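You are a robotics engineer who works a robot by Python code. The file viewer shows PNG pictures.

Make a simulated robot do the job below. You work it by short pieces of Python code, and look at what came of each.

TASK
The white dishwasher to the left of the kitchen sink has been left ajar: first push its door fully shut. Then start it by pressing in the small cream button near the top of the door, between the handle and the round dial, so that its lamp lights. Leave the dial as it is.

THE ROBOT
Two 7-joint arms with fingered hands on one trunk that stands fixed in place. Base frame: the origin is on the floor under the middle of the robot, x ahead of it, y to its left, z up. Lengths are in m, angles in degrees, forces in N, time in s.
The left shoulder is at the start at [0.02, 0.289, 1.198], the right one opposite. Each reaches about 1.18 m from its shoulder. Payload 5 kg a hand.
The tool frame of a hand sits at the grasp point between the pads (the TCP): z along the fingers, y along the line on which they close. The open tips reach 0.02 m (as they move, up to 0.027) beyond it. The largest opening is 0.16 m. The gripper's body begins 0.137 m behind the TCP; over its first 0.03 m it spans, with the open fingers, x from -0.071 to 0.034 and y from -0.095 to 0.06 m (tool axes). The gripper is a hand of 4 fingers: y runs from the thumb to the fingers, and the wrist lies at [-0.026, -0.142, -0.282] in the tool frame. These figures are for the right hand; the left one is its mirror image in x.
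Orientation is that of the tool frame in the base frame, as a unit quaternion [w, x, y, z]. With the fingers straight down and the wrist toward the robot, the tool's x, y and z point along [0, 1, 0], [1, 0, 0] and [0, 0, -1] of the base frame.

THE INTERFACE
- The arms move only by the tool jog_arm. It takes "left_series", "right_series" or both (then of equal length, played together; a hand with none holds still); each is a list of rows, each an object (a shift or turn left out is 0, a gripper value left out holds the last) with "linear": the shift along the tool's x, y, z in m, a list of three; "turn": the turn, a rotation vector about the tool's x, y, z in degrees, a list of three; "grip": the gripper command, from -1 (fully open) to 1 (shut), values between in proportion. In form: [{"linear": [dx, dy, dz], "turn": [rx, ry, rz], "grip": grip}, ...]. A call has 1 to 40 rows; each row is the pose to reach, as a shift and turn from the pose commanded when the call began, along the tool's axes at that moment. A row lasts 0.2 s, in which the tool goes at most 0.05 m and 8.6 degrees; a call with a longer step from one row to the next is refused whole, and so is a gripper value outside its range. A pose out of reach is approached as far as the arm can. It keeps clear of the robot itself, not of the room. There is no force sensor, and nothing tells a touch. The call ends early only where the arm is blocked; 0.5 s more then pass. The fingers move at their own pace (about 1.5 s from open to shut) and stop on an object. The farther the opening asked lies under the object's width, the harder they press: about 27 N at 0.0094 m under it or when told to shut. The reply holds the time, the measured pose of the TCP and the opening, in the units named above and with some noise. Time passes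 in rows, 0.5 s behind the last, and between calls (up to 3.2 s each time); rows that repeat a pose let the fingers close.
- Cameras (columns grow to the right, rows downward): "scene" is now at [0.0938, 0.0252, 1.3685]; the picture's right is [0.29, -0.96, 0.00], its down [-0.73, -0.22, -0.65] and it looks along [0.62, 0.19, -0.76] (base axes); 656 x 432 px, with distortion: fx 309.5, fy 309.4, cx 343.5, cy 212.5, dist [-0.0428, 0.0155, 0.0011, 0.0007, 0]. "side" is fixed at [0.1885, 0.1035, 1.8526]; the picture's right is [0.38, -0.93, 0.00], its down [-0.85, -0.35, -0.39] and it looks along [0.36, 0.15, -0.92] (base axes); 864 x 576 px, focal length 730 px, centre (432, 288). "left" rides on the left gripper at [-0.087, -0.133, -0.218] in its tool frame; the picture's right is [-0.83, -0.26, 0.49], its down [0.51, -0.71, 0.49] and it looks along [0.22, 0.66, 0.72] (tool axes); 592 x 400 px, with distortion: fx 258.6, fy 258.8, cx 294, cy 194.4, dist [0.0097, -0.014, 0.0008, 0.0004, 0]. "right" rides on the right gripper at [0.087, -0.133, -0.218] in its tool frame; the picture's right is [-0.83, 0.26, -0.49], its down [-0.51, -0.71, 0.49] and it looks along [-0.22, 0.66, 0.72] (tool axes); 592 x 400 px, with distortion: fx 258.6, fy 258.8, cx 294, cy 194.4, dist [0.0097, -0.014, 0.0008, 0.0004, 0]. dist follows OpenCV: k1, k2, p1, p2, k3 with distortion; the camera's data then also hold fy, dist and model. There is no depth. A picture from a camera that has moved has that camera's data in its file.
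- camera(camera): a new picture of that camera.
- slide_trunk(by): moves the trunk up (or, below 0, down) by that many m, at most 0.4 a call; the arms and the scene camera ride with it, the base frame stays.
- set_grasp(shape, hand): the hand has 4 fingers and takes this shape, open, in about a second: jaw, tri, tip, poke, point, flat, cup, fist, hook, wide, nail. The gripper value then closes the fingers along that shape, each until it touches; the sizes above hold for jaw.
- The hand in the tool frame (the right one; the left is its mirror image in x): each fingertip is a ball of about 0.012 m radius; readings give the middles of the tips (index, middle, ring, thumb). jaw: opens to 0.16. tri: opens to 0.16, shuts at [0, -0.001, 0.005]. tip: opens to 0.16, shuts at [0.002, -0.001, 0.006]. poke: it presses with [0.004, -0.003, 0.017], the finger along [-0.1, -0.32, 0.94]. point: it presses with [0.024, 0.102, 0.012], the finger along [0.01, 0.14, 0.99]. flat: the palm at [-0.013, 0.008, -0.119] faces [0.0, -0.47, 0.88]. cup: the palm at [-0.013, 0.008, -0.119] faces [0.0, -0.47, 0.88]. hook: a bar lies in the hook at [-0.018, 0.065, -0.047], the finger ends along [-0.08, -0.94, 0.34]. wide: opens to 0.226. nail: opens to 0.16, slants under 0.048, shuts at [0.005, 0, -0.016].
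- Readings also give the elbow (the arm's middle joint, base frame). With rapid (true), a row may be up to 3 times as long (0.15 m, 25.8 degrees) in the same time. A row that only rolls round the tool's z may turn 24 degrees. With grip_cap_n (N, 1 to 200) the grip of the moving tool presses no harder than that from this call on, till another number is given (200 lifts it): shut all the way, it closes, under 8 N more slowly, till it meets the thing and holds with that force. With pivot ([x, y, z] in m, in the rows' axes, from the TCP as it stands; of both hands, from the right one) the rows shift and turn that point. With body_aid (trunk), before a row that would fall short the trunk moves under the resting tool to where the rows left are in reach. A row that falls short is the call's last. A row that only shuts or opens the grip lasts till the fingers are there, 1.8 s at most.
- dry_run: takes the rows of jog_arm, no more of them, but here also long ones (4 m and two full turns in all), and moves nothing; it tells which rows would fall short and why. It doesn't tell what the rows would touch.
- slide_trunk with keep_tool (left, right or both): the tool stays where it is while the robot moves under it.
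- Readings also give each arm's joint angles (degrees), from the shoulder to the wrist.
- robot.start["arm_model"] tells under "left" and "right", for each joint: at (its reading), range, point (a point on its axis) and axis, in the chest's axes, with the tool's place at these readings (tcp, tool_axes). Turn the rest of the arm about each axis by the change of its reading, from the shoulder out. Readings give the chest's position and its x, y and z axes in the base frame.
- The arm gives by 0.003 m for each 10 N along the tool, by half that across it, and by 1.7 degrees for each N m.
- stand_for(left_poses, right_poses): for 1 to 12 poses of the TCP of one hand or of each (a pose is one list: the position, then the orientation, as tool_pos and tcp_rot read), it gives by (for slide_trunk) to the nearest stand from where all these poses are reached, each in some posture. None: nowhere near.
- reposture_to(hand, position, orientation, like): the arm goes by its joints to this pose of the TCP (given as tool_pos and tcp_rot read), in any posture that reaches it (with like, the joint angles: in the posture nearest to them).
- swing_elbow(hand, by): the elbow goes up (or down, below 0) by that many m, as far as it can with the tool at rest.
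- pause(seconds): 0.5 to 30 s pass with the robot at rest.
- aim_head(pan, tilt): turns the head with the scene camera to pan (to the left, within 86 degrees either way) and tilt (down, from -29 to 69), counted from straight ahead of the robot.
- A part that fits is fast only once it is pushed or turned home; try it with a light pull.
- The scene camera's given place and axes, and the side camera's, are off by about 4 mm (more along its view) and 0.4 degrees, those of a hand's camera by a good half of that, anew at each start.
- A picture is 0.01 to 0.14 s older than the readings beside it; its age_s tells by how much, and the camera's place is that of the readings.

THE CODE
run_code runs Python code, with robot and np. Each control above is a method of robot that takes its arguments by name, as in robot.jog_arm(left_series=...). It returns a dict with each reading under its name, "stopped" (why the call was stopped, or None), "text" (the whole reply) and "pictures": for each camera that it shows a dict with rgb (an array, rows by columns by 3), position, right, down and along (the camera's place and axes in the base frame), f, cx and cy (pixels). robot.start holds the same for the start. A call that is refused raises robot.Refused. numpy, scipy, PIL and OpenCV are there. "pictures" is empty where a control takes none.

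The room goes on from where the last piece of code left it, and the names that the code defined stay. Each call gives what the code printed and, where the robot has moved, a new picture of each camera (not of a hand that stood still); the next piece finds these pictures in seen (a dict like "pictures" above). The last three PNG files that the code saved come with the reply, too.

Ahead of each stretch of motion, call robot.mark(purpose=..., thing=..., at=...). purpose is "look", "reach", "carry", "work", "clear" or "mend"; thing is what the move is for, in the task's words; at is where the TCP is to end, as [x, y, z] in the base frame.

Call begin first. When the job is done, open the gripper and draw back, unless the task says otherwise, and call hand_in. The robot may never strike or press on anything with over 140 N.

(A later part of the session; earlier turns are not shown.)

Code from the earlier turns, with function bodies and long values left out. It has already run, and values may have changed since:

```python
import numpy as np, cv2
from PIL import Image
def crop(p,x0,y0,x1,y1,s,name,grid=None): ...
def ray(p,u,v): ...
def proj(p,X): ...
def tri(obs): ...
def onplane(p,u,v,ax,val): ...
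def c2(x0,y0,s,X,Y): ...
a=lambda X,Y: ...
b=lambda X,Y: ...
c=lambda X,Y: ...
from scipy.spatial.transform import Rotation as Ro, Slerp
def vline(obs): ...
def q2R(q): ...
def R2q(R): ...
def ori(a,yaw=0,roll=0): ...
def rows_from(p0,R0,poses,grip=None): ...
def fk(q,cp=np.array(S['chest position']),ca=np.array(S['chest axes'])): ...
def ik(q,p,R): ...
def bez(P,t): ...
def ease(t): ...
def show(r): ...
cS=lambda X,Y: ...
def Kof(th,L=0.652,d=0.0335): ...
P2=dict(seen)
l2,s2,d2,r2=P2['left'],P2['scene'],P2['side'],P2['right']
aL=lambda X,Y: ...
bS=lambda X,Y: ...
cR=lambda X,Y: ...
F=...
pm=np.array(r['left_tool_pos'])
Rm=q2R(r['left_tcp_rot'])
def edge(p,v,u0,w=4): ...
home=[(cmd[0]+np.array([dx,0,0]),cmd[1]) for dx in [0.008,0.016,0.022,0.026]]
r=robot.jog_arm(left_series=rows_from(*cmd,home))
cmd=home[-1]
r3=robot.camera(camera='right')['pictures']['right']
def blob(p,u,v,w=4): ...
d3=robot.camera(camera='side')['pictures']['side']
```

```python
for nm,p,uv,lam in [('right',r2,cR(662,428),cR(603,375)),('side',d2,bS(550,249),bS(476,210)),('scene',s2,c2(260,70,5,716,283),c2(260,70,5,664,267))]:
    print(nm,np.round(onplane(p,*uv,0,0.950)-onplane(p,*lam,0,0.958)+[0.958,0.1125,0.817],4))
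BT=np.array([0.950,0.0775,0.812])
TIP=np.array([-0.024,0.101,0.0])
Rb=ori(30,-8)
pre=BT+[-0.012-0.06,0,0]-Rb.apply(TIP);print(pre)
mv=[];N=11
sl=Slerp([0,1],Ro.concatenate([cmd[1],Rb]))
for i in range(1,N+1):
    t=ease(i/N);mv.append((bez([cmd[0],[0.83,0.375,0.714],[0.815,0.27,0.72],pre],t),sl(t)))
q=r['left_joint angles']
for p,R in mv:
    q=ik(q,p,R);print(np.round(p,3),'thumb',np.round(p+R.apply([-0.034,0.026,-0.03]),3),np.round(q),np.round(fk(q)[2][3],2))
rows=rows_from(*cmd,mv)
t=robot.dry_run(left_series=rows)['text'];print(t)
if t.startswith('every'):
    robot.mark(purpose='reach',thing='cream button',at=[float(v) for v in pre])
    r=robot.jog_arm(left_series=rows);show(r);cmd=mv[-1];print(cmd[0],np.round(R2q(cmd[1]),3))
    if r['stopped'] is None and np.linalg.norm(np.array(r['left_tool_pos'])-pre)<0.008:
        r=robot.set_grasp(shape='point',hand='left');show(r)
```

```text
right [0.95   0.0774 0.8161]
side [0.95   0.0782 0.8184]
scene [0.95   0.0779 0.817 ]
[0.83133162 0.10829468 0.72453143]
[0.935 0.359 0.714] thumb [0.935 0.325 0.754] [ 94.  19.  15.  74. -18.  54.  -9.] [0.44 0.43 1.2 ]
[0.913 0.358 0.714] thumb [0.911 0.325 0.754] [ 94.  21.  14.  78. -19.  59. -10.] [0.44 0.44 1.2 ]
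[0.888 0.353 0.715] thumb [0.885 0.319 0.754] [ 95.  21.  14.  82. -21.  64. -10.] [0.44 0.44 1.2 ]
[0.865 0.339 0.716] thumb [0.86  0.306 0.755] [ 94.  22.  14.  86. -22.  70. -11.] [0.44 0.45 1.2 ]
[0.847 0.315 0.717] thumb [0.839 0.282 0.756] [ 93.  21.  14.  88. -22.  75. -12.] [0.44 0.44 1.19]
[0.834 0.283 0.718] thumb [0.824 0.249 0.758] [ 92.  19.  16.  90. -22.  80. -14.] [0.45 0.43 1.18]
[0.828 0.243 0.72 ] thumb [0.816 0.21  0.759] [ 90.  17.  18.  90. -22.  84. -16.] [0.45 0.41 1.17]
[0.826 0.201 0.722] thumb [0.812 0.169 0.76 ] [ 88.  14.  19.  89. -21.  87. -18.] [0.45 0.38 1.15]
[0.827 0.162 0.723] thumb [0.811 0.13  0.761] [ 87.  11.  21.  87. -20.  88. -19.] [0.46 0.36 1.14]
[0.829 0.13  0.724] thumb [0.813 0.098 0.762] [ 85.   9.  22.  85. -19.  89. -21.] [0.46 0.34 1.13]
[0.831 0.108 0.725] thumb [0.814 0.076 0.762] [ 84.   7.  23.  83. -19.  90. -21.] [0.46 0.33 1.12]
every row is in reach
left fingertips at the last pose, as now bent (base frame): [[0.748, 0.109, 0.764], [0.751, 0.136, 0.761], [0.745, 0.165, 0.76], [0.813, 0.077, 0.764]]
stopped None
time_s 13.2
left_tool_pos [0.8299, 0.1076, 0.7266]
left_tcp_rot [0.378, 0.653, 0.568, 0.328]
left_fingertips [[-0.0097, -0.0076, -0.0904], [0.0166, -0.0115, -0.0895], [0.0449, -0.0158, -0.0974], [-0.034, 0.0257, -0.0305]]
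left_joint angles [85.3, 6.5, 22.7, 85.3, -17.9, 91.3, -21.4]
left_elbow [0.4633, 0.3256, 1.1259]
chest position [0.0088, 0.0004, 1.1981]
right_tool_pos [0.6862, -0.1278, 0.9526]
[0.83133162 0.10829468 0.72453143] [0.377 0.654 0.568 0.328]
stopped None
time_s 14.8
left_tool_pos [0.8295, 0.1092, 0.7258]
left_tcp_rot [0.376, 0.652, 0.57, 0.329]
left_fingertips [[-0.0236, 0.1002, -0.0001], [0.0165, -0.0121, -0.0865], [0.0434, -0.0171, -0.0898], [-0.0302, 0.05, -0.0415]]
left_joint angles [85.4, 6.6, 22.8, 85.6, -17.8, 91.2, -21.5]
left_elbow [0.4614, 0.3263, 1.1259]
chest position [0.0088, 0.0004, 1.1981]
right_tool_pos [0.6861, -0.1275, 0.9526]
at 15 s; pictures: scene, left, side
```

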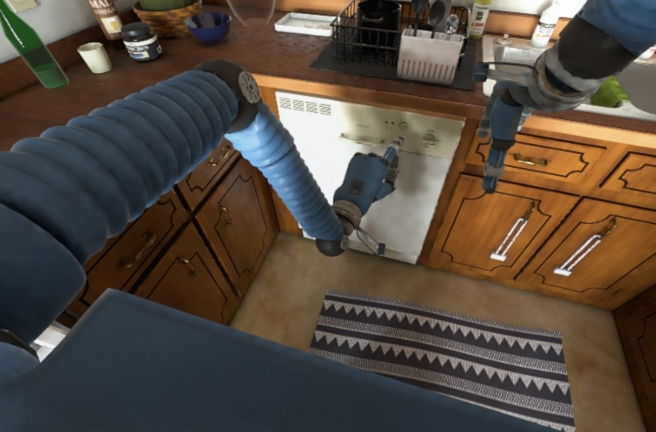

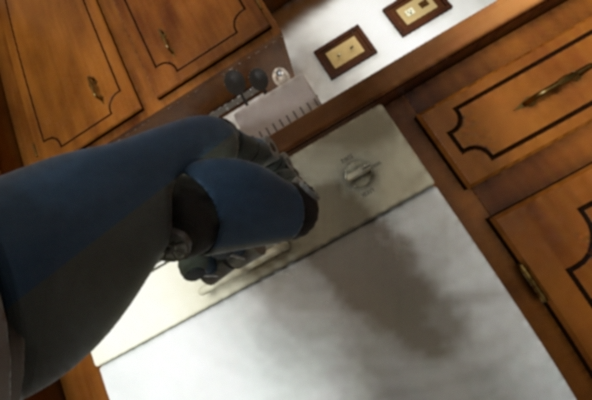

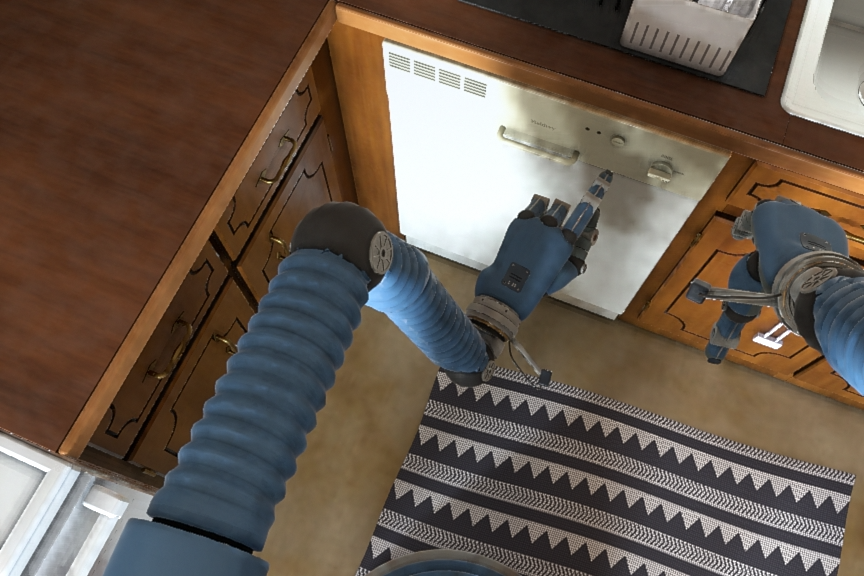

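```python
P4=dict(seen);r4=robot.camera(camera='right')['pictures']['right'];d4=P4['side'];s4=P4['scene'];l4=P4['left']
pm=np.array(r['left_tool_pos']);Rm=q2R(r['left_tcp_rot']);tip=pm+Rm.apply(r['left_fingertips'][0]);print('tip',tip)
print(blob(d4,587,128),blob(d4,598,132))
def crop2(p,x0,y0,x1,y1,s,name,marks):
    crop(p,x0,y0,x1,y1,s,name,10);im=np.array(Image.open(name))
    for X,rad in marks:
        u,v=proj(p,X);dist=(np.array(X)-p['position'])@p['along']
        cv2.circle(im,(int((u-x0+.5)*s),int((v-y0+.5)*s)),int(rad/dist*p['f']*s),(0,255,0),1)
        print(name,np.round([u,v],1))
    Image.fromarray(im).save(name)
mk=[(tip,0.012),([0.950,0.0775,0.817],0.012)]
crop2(r4,110,70,260,170,8,'a.png',mk);crop2(d4,560,115,690,225,9,'b.png',mk);crop2(l4,220,100,400,240,6,'c.png',mk)
```

```text
tip [0.87597142 0.07909957 0.81258353]
[587.04090623 128.44996853] [598.42376238 132.20066007]
a.png [183.3 128.6]
a.png [205.5 106.2]
b.png [603.1 182.1]
b.png [617.5 145.7]
c.png [288.5 172.4]
c.png [297.5 180. ]
at 15 s; pictures: a.png, b.png, c.png
```

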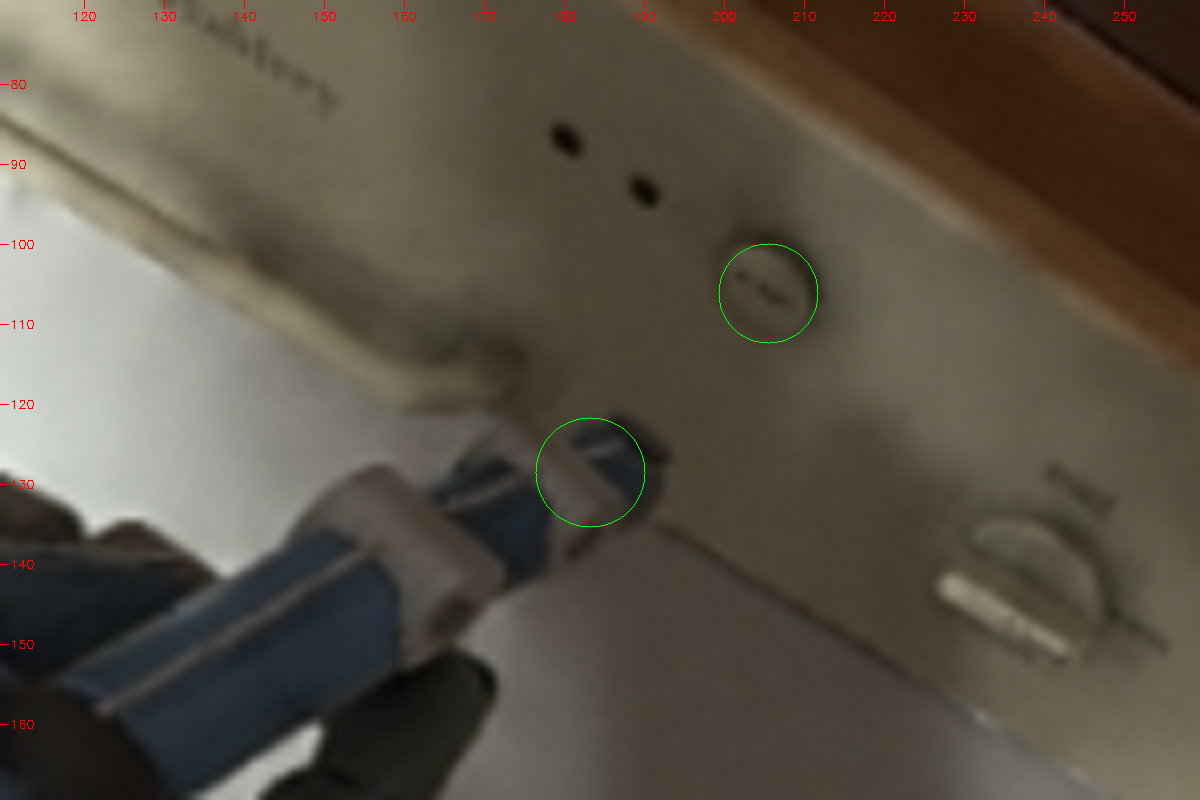

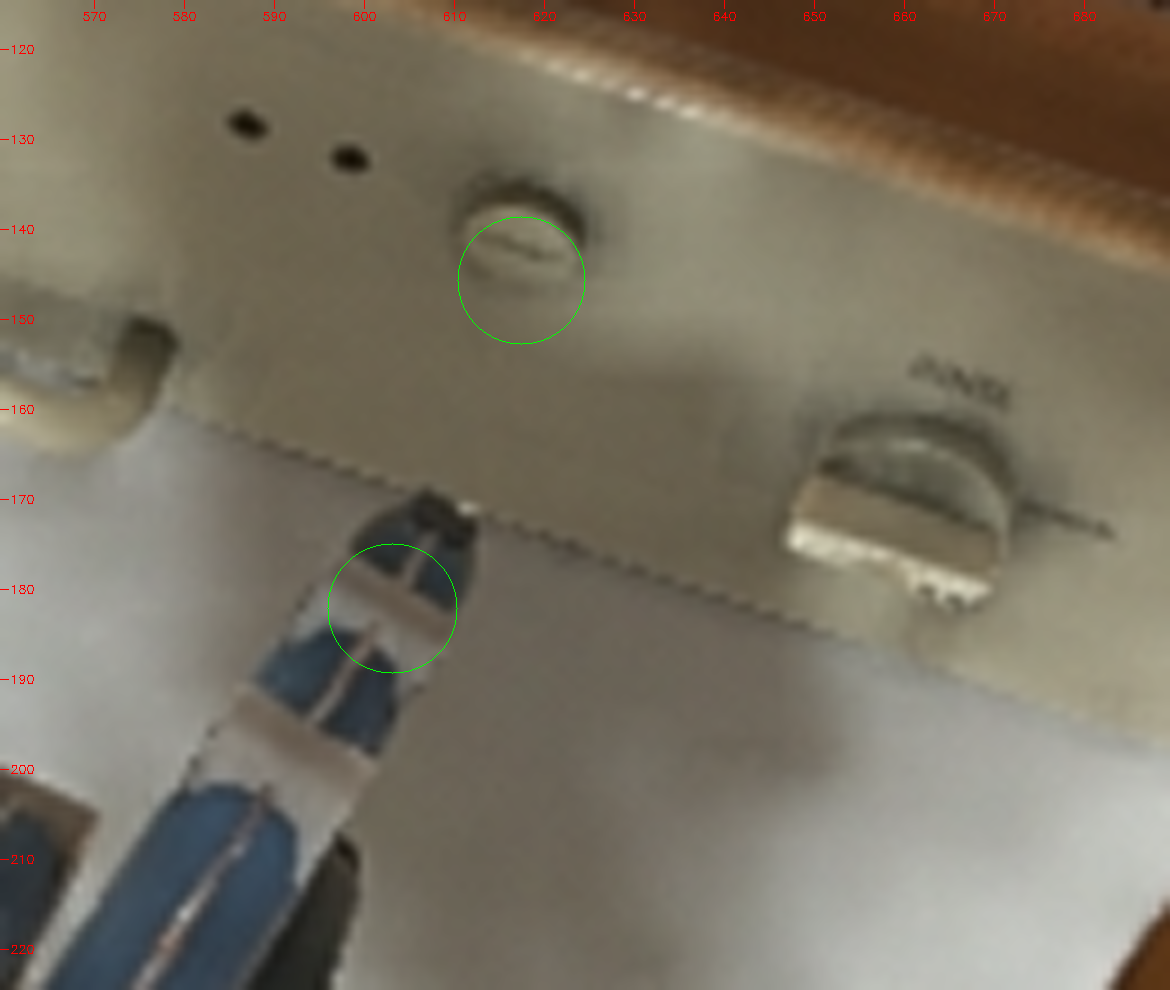

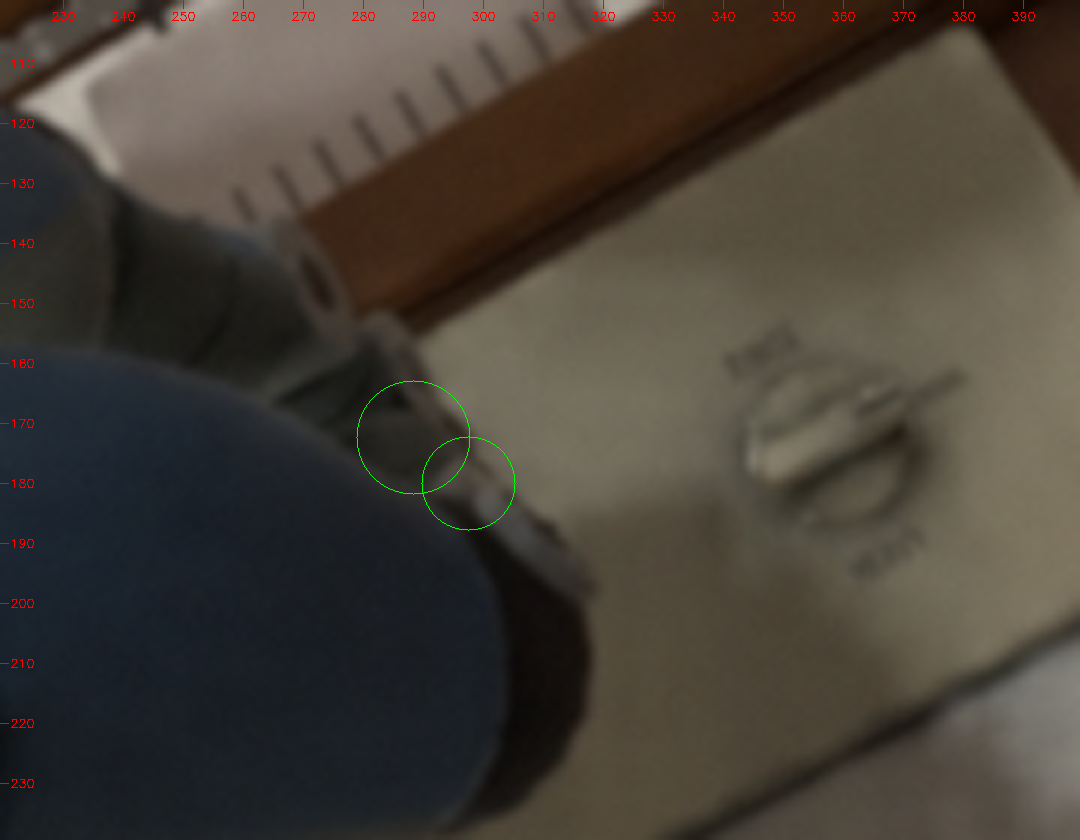

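```python
d=np.array([0.943,0.079,0.816])-tip;print(d)
pr=[]
for dx,f in [(0.012,0.3),(0.030,0.7),(0.046,1),(0.056,1),(0.062,1),(d[0],1)]:
    pr.append((cmd[0]+np.array([dx,d[1]*f,d[2]*f]),cmd[1]))
robot.mark(purpose='work',thing='cream button',at=[float(v) for v in pr[-1][0]])
r=robot.jog_arm(left_series=rows_from(*cmd,pr));show(r);cmd=pr[-1];print(cmd[0],np.round(R2q(cmd[1]),3))
pm=np.array(r['left_tool_pos']);Rm=q2R(r['left_tcp_rot']);tip=pm+Rm.apply(r['left_fingertips'][0]);print('tip',tip)
r5=robot.camera(camera='right')['pictures']['right'];d5=robot.camera(camera='side')['pictures']['side']
crop(r5,110,70,260,170,8,'a.png',10);crop(d5,560,115,690,225,9,'b.png',10)
```

```text
[ 6.70285789e-02 -9.95657354e-05  3.41647114e-03]
stopped None
time_s 16.7
left_tool_pos [0.8938, 0.1073, 0.7296]
left_tcp_rot [0.387, 0.65, 0.563, 0.334]
left_fingertips [[-0.0244, 0.0989, -0.0006], [0.0169, -0.0111, -0.0894], [0.044, -0.0152, -0.0994], [-0.0286, 0.0476, -0.0416]]
left_joint angles [83.5, 5.0, 22.7, 73.7, -18.1, 83.4, -18.3]
left_elbow [0.4596, 0.3136, 1.1106]
chest position [0.0083, 0.0005, 1.1981]
right_tool_pos [0.686, -0.1274, 0.9526]
[0.8983602  0.10819511 0.72794791] [0.377 0.654 0.568 0.328]
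tip [0.9365544  0.0765767  0.81680705]
at 17 s; pictures: scene, left, side, a.png, b.png
```

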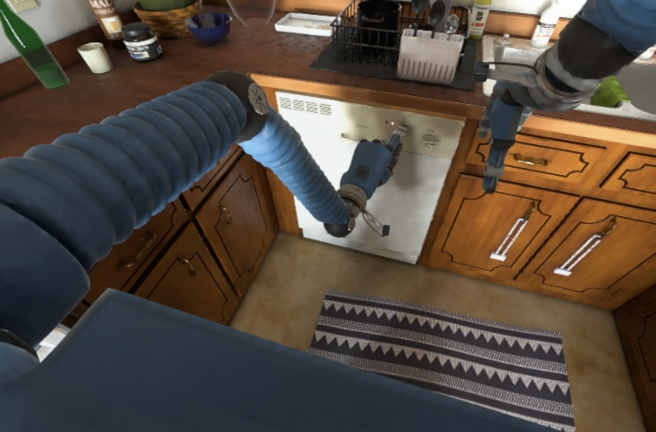

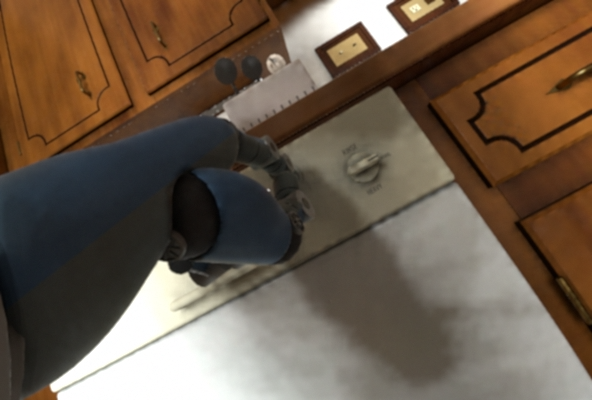

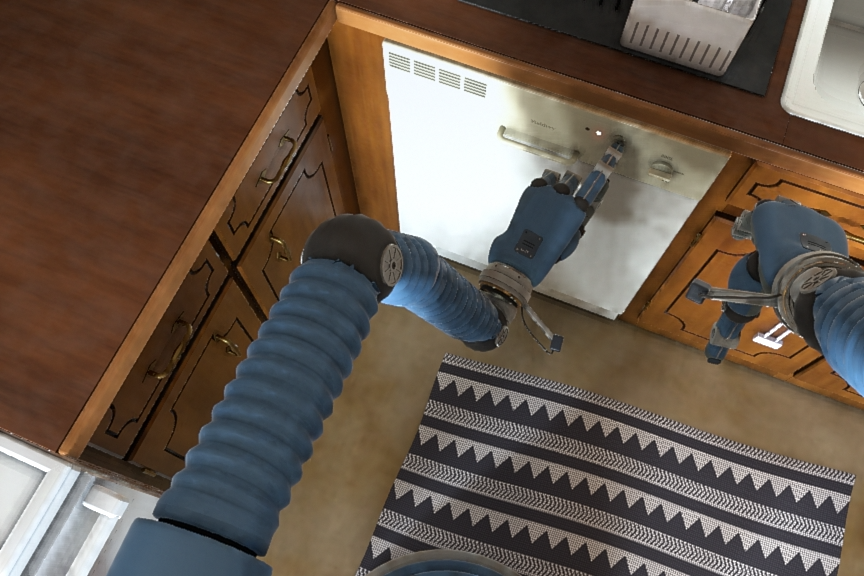

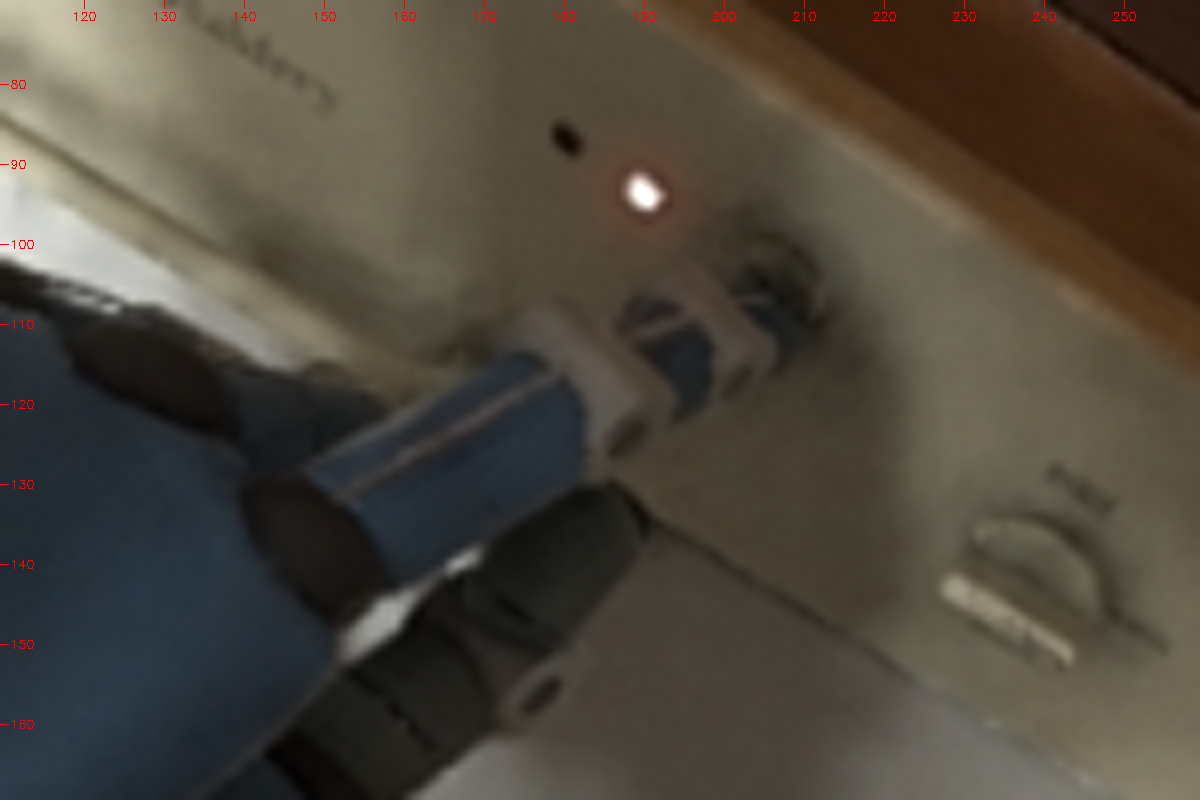

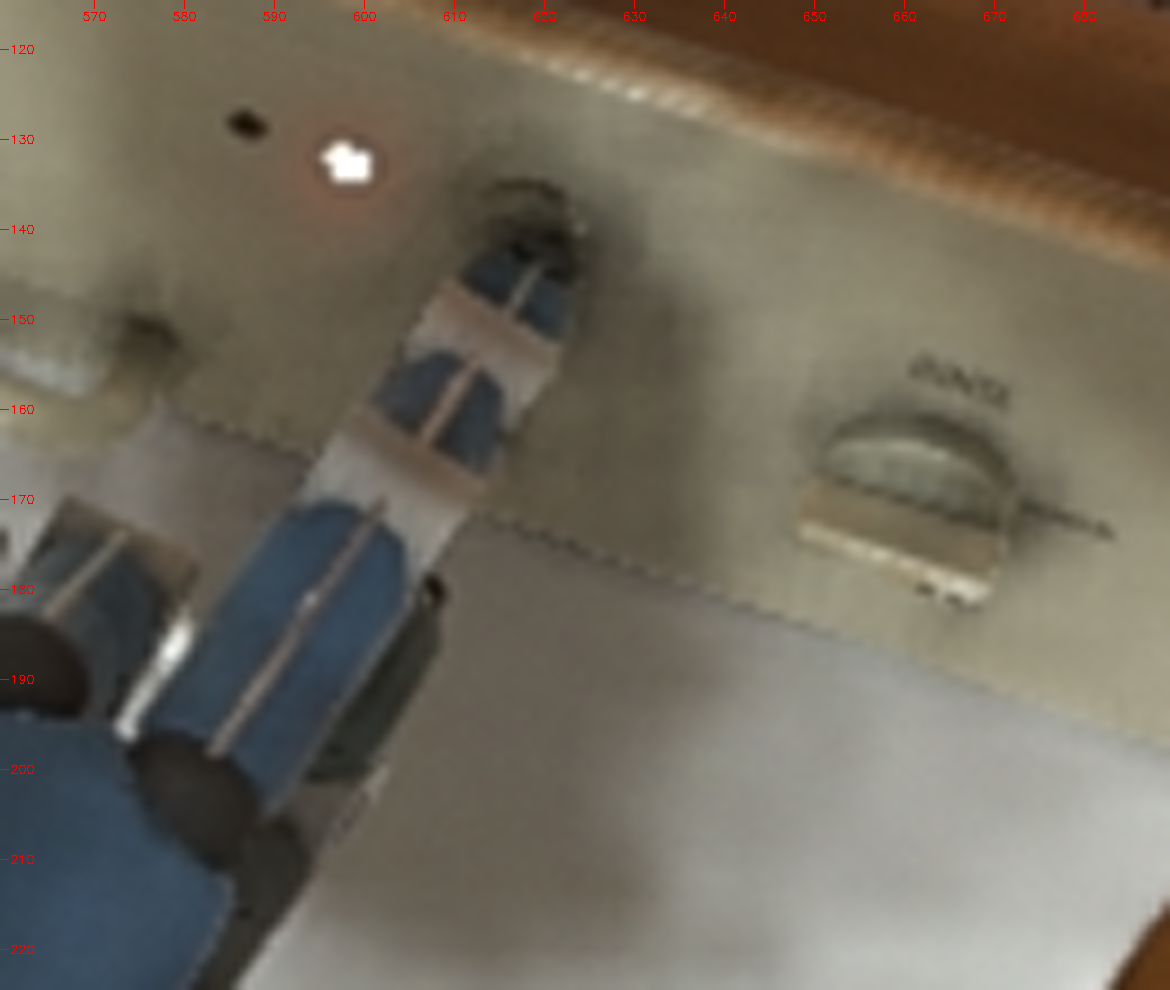

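```python
end=cmd[0]+np.array([-0.19,0.05,0.07]);Re=ori(48,-4);sl=Slerp([0,1],Ro.concatenate([cmd[1],Re]))
bk=[];N=8
for i in range(1,N+1):
    t=ease(i/N);bk.append((bez([cmd[0],cmd[0]+[-0.11,0,0],end],t),sl(t*t)))
rows=rows_from(*cmd,bk)
t=robot.dry_run(left_series=rows)['text'];print(t)
if t.startswith('every'):
    robot.mark(purpose='clear',thing='cream button',at=[float(v) for v in end])
    r=robot.jog_arm(left_series=rows);cmd=bk[-1]
    r=robot.set_grasp(shape='jaw',hand='left');show(r);print(r['left_finger_gap'])
r6=robot.camera(camera='right')['pictures']['right'];d6=robot.camera(camera='side')['pictures']['side']
print(blob(d6,587,128))
crop(r6,110,70,260,170,8,'a.png',10);crop(d6,560,115,690,225,9,'b.png',10)
```

```text
every row is in reach
left fingertips at the last pose, as now bent (base frame): [[0.78, 0.128, 0.865], [0.641, 0.179, 0.858], [0.634, 0.207, 0.862], [0.713, 0.128, 0.862]]
stopped None
time_s 19.7
left_tool_pos [0.7076, 0.1583, 0.799]
left_tcp_rot [0.265, 0.683, 0.636, 0.244]
left_fingertips [[-0.0115, 0.0917, 0.0053], [0.0189, 0.0868, 0.0066], [0.0482, 0.0877, 0.0025], [-0.0019, -0.0862, 0.0055]]
left_joint angles [104.4, 16.1, 23.7, 120.1, -7.2, 89.1, -28.9]
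left_elbow [0.4493, 0.4005, 1.2782]
chest position [0.0083, 0.0003, 1.2009]
right_tool_pos [0.6871, -0.1267, 0.9533]
0.1505
[586.99756987 128.43195626]
at 20 s; pictures: scene, left, side, a.png, b.png
```

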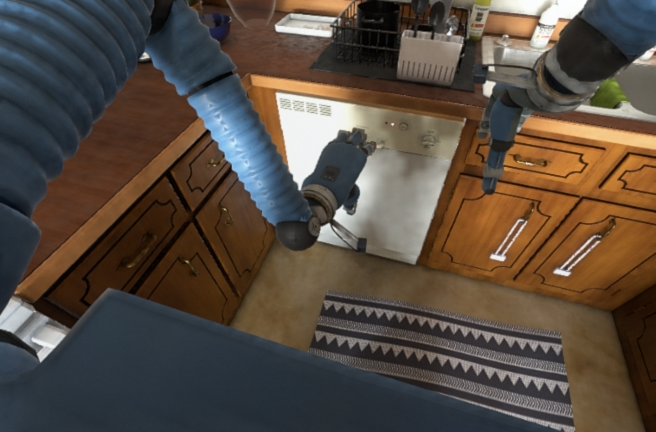

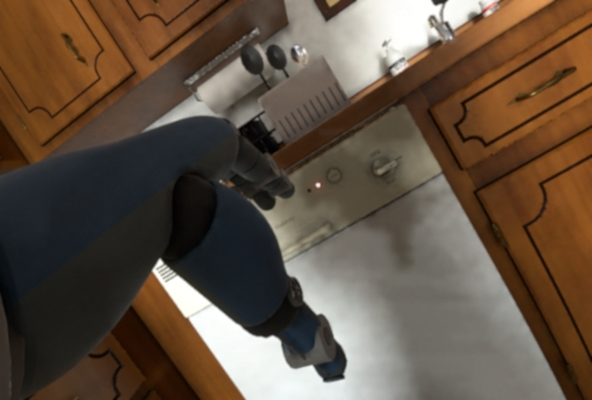

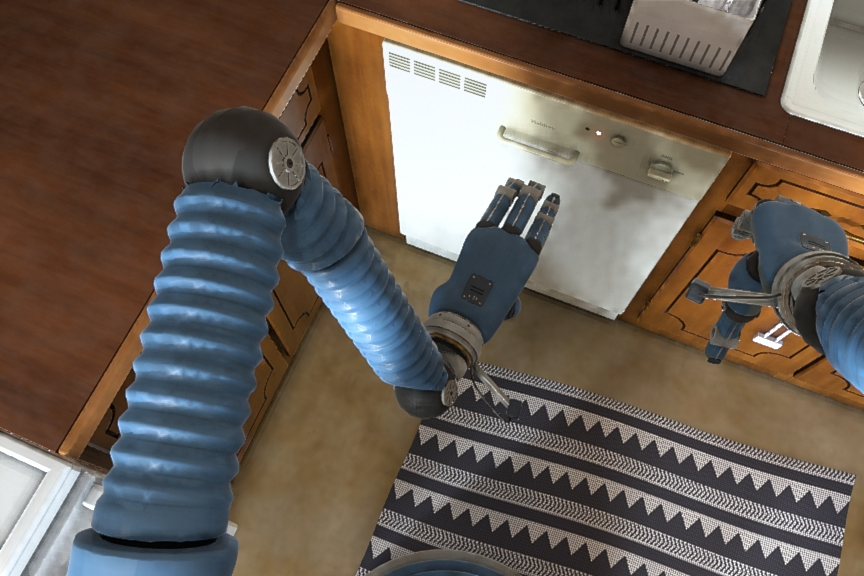

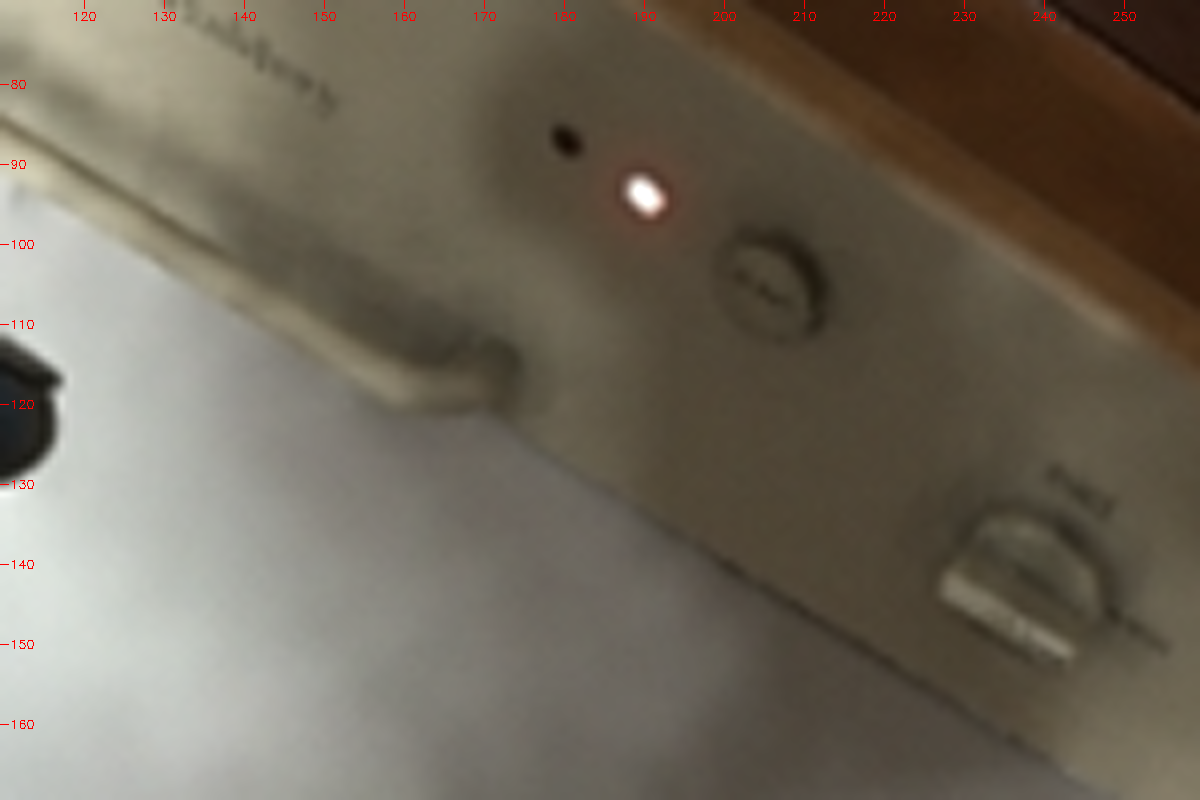

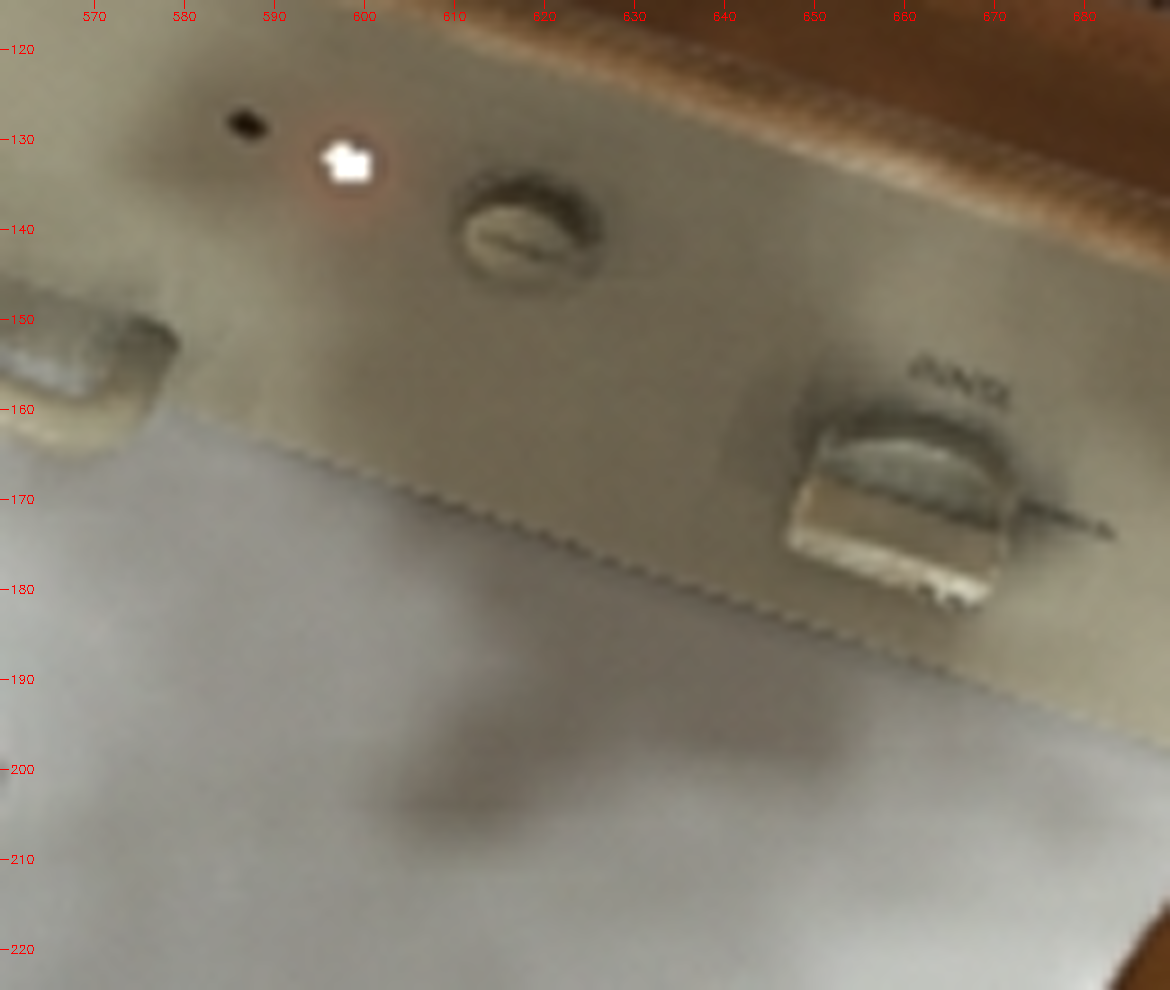

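Request:
hand_in()

```text
Handed in.
```

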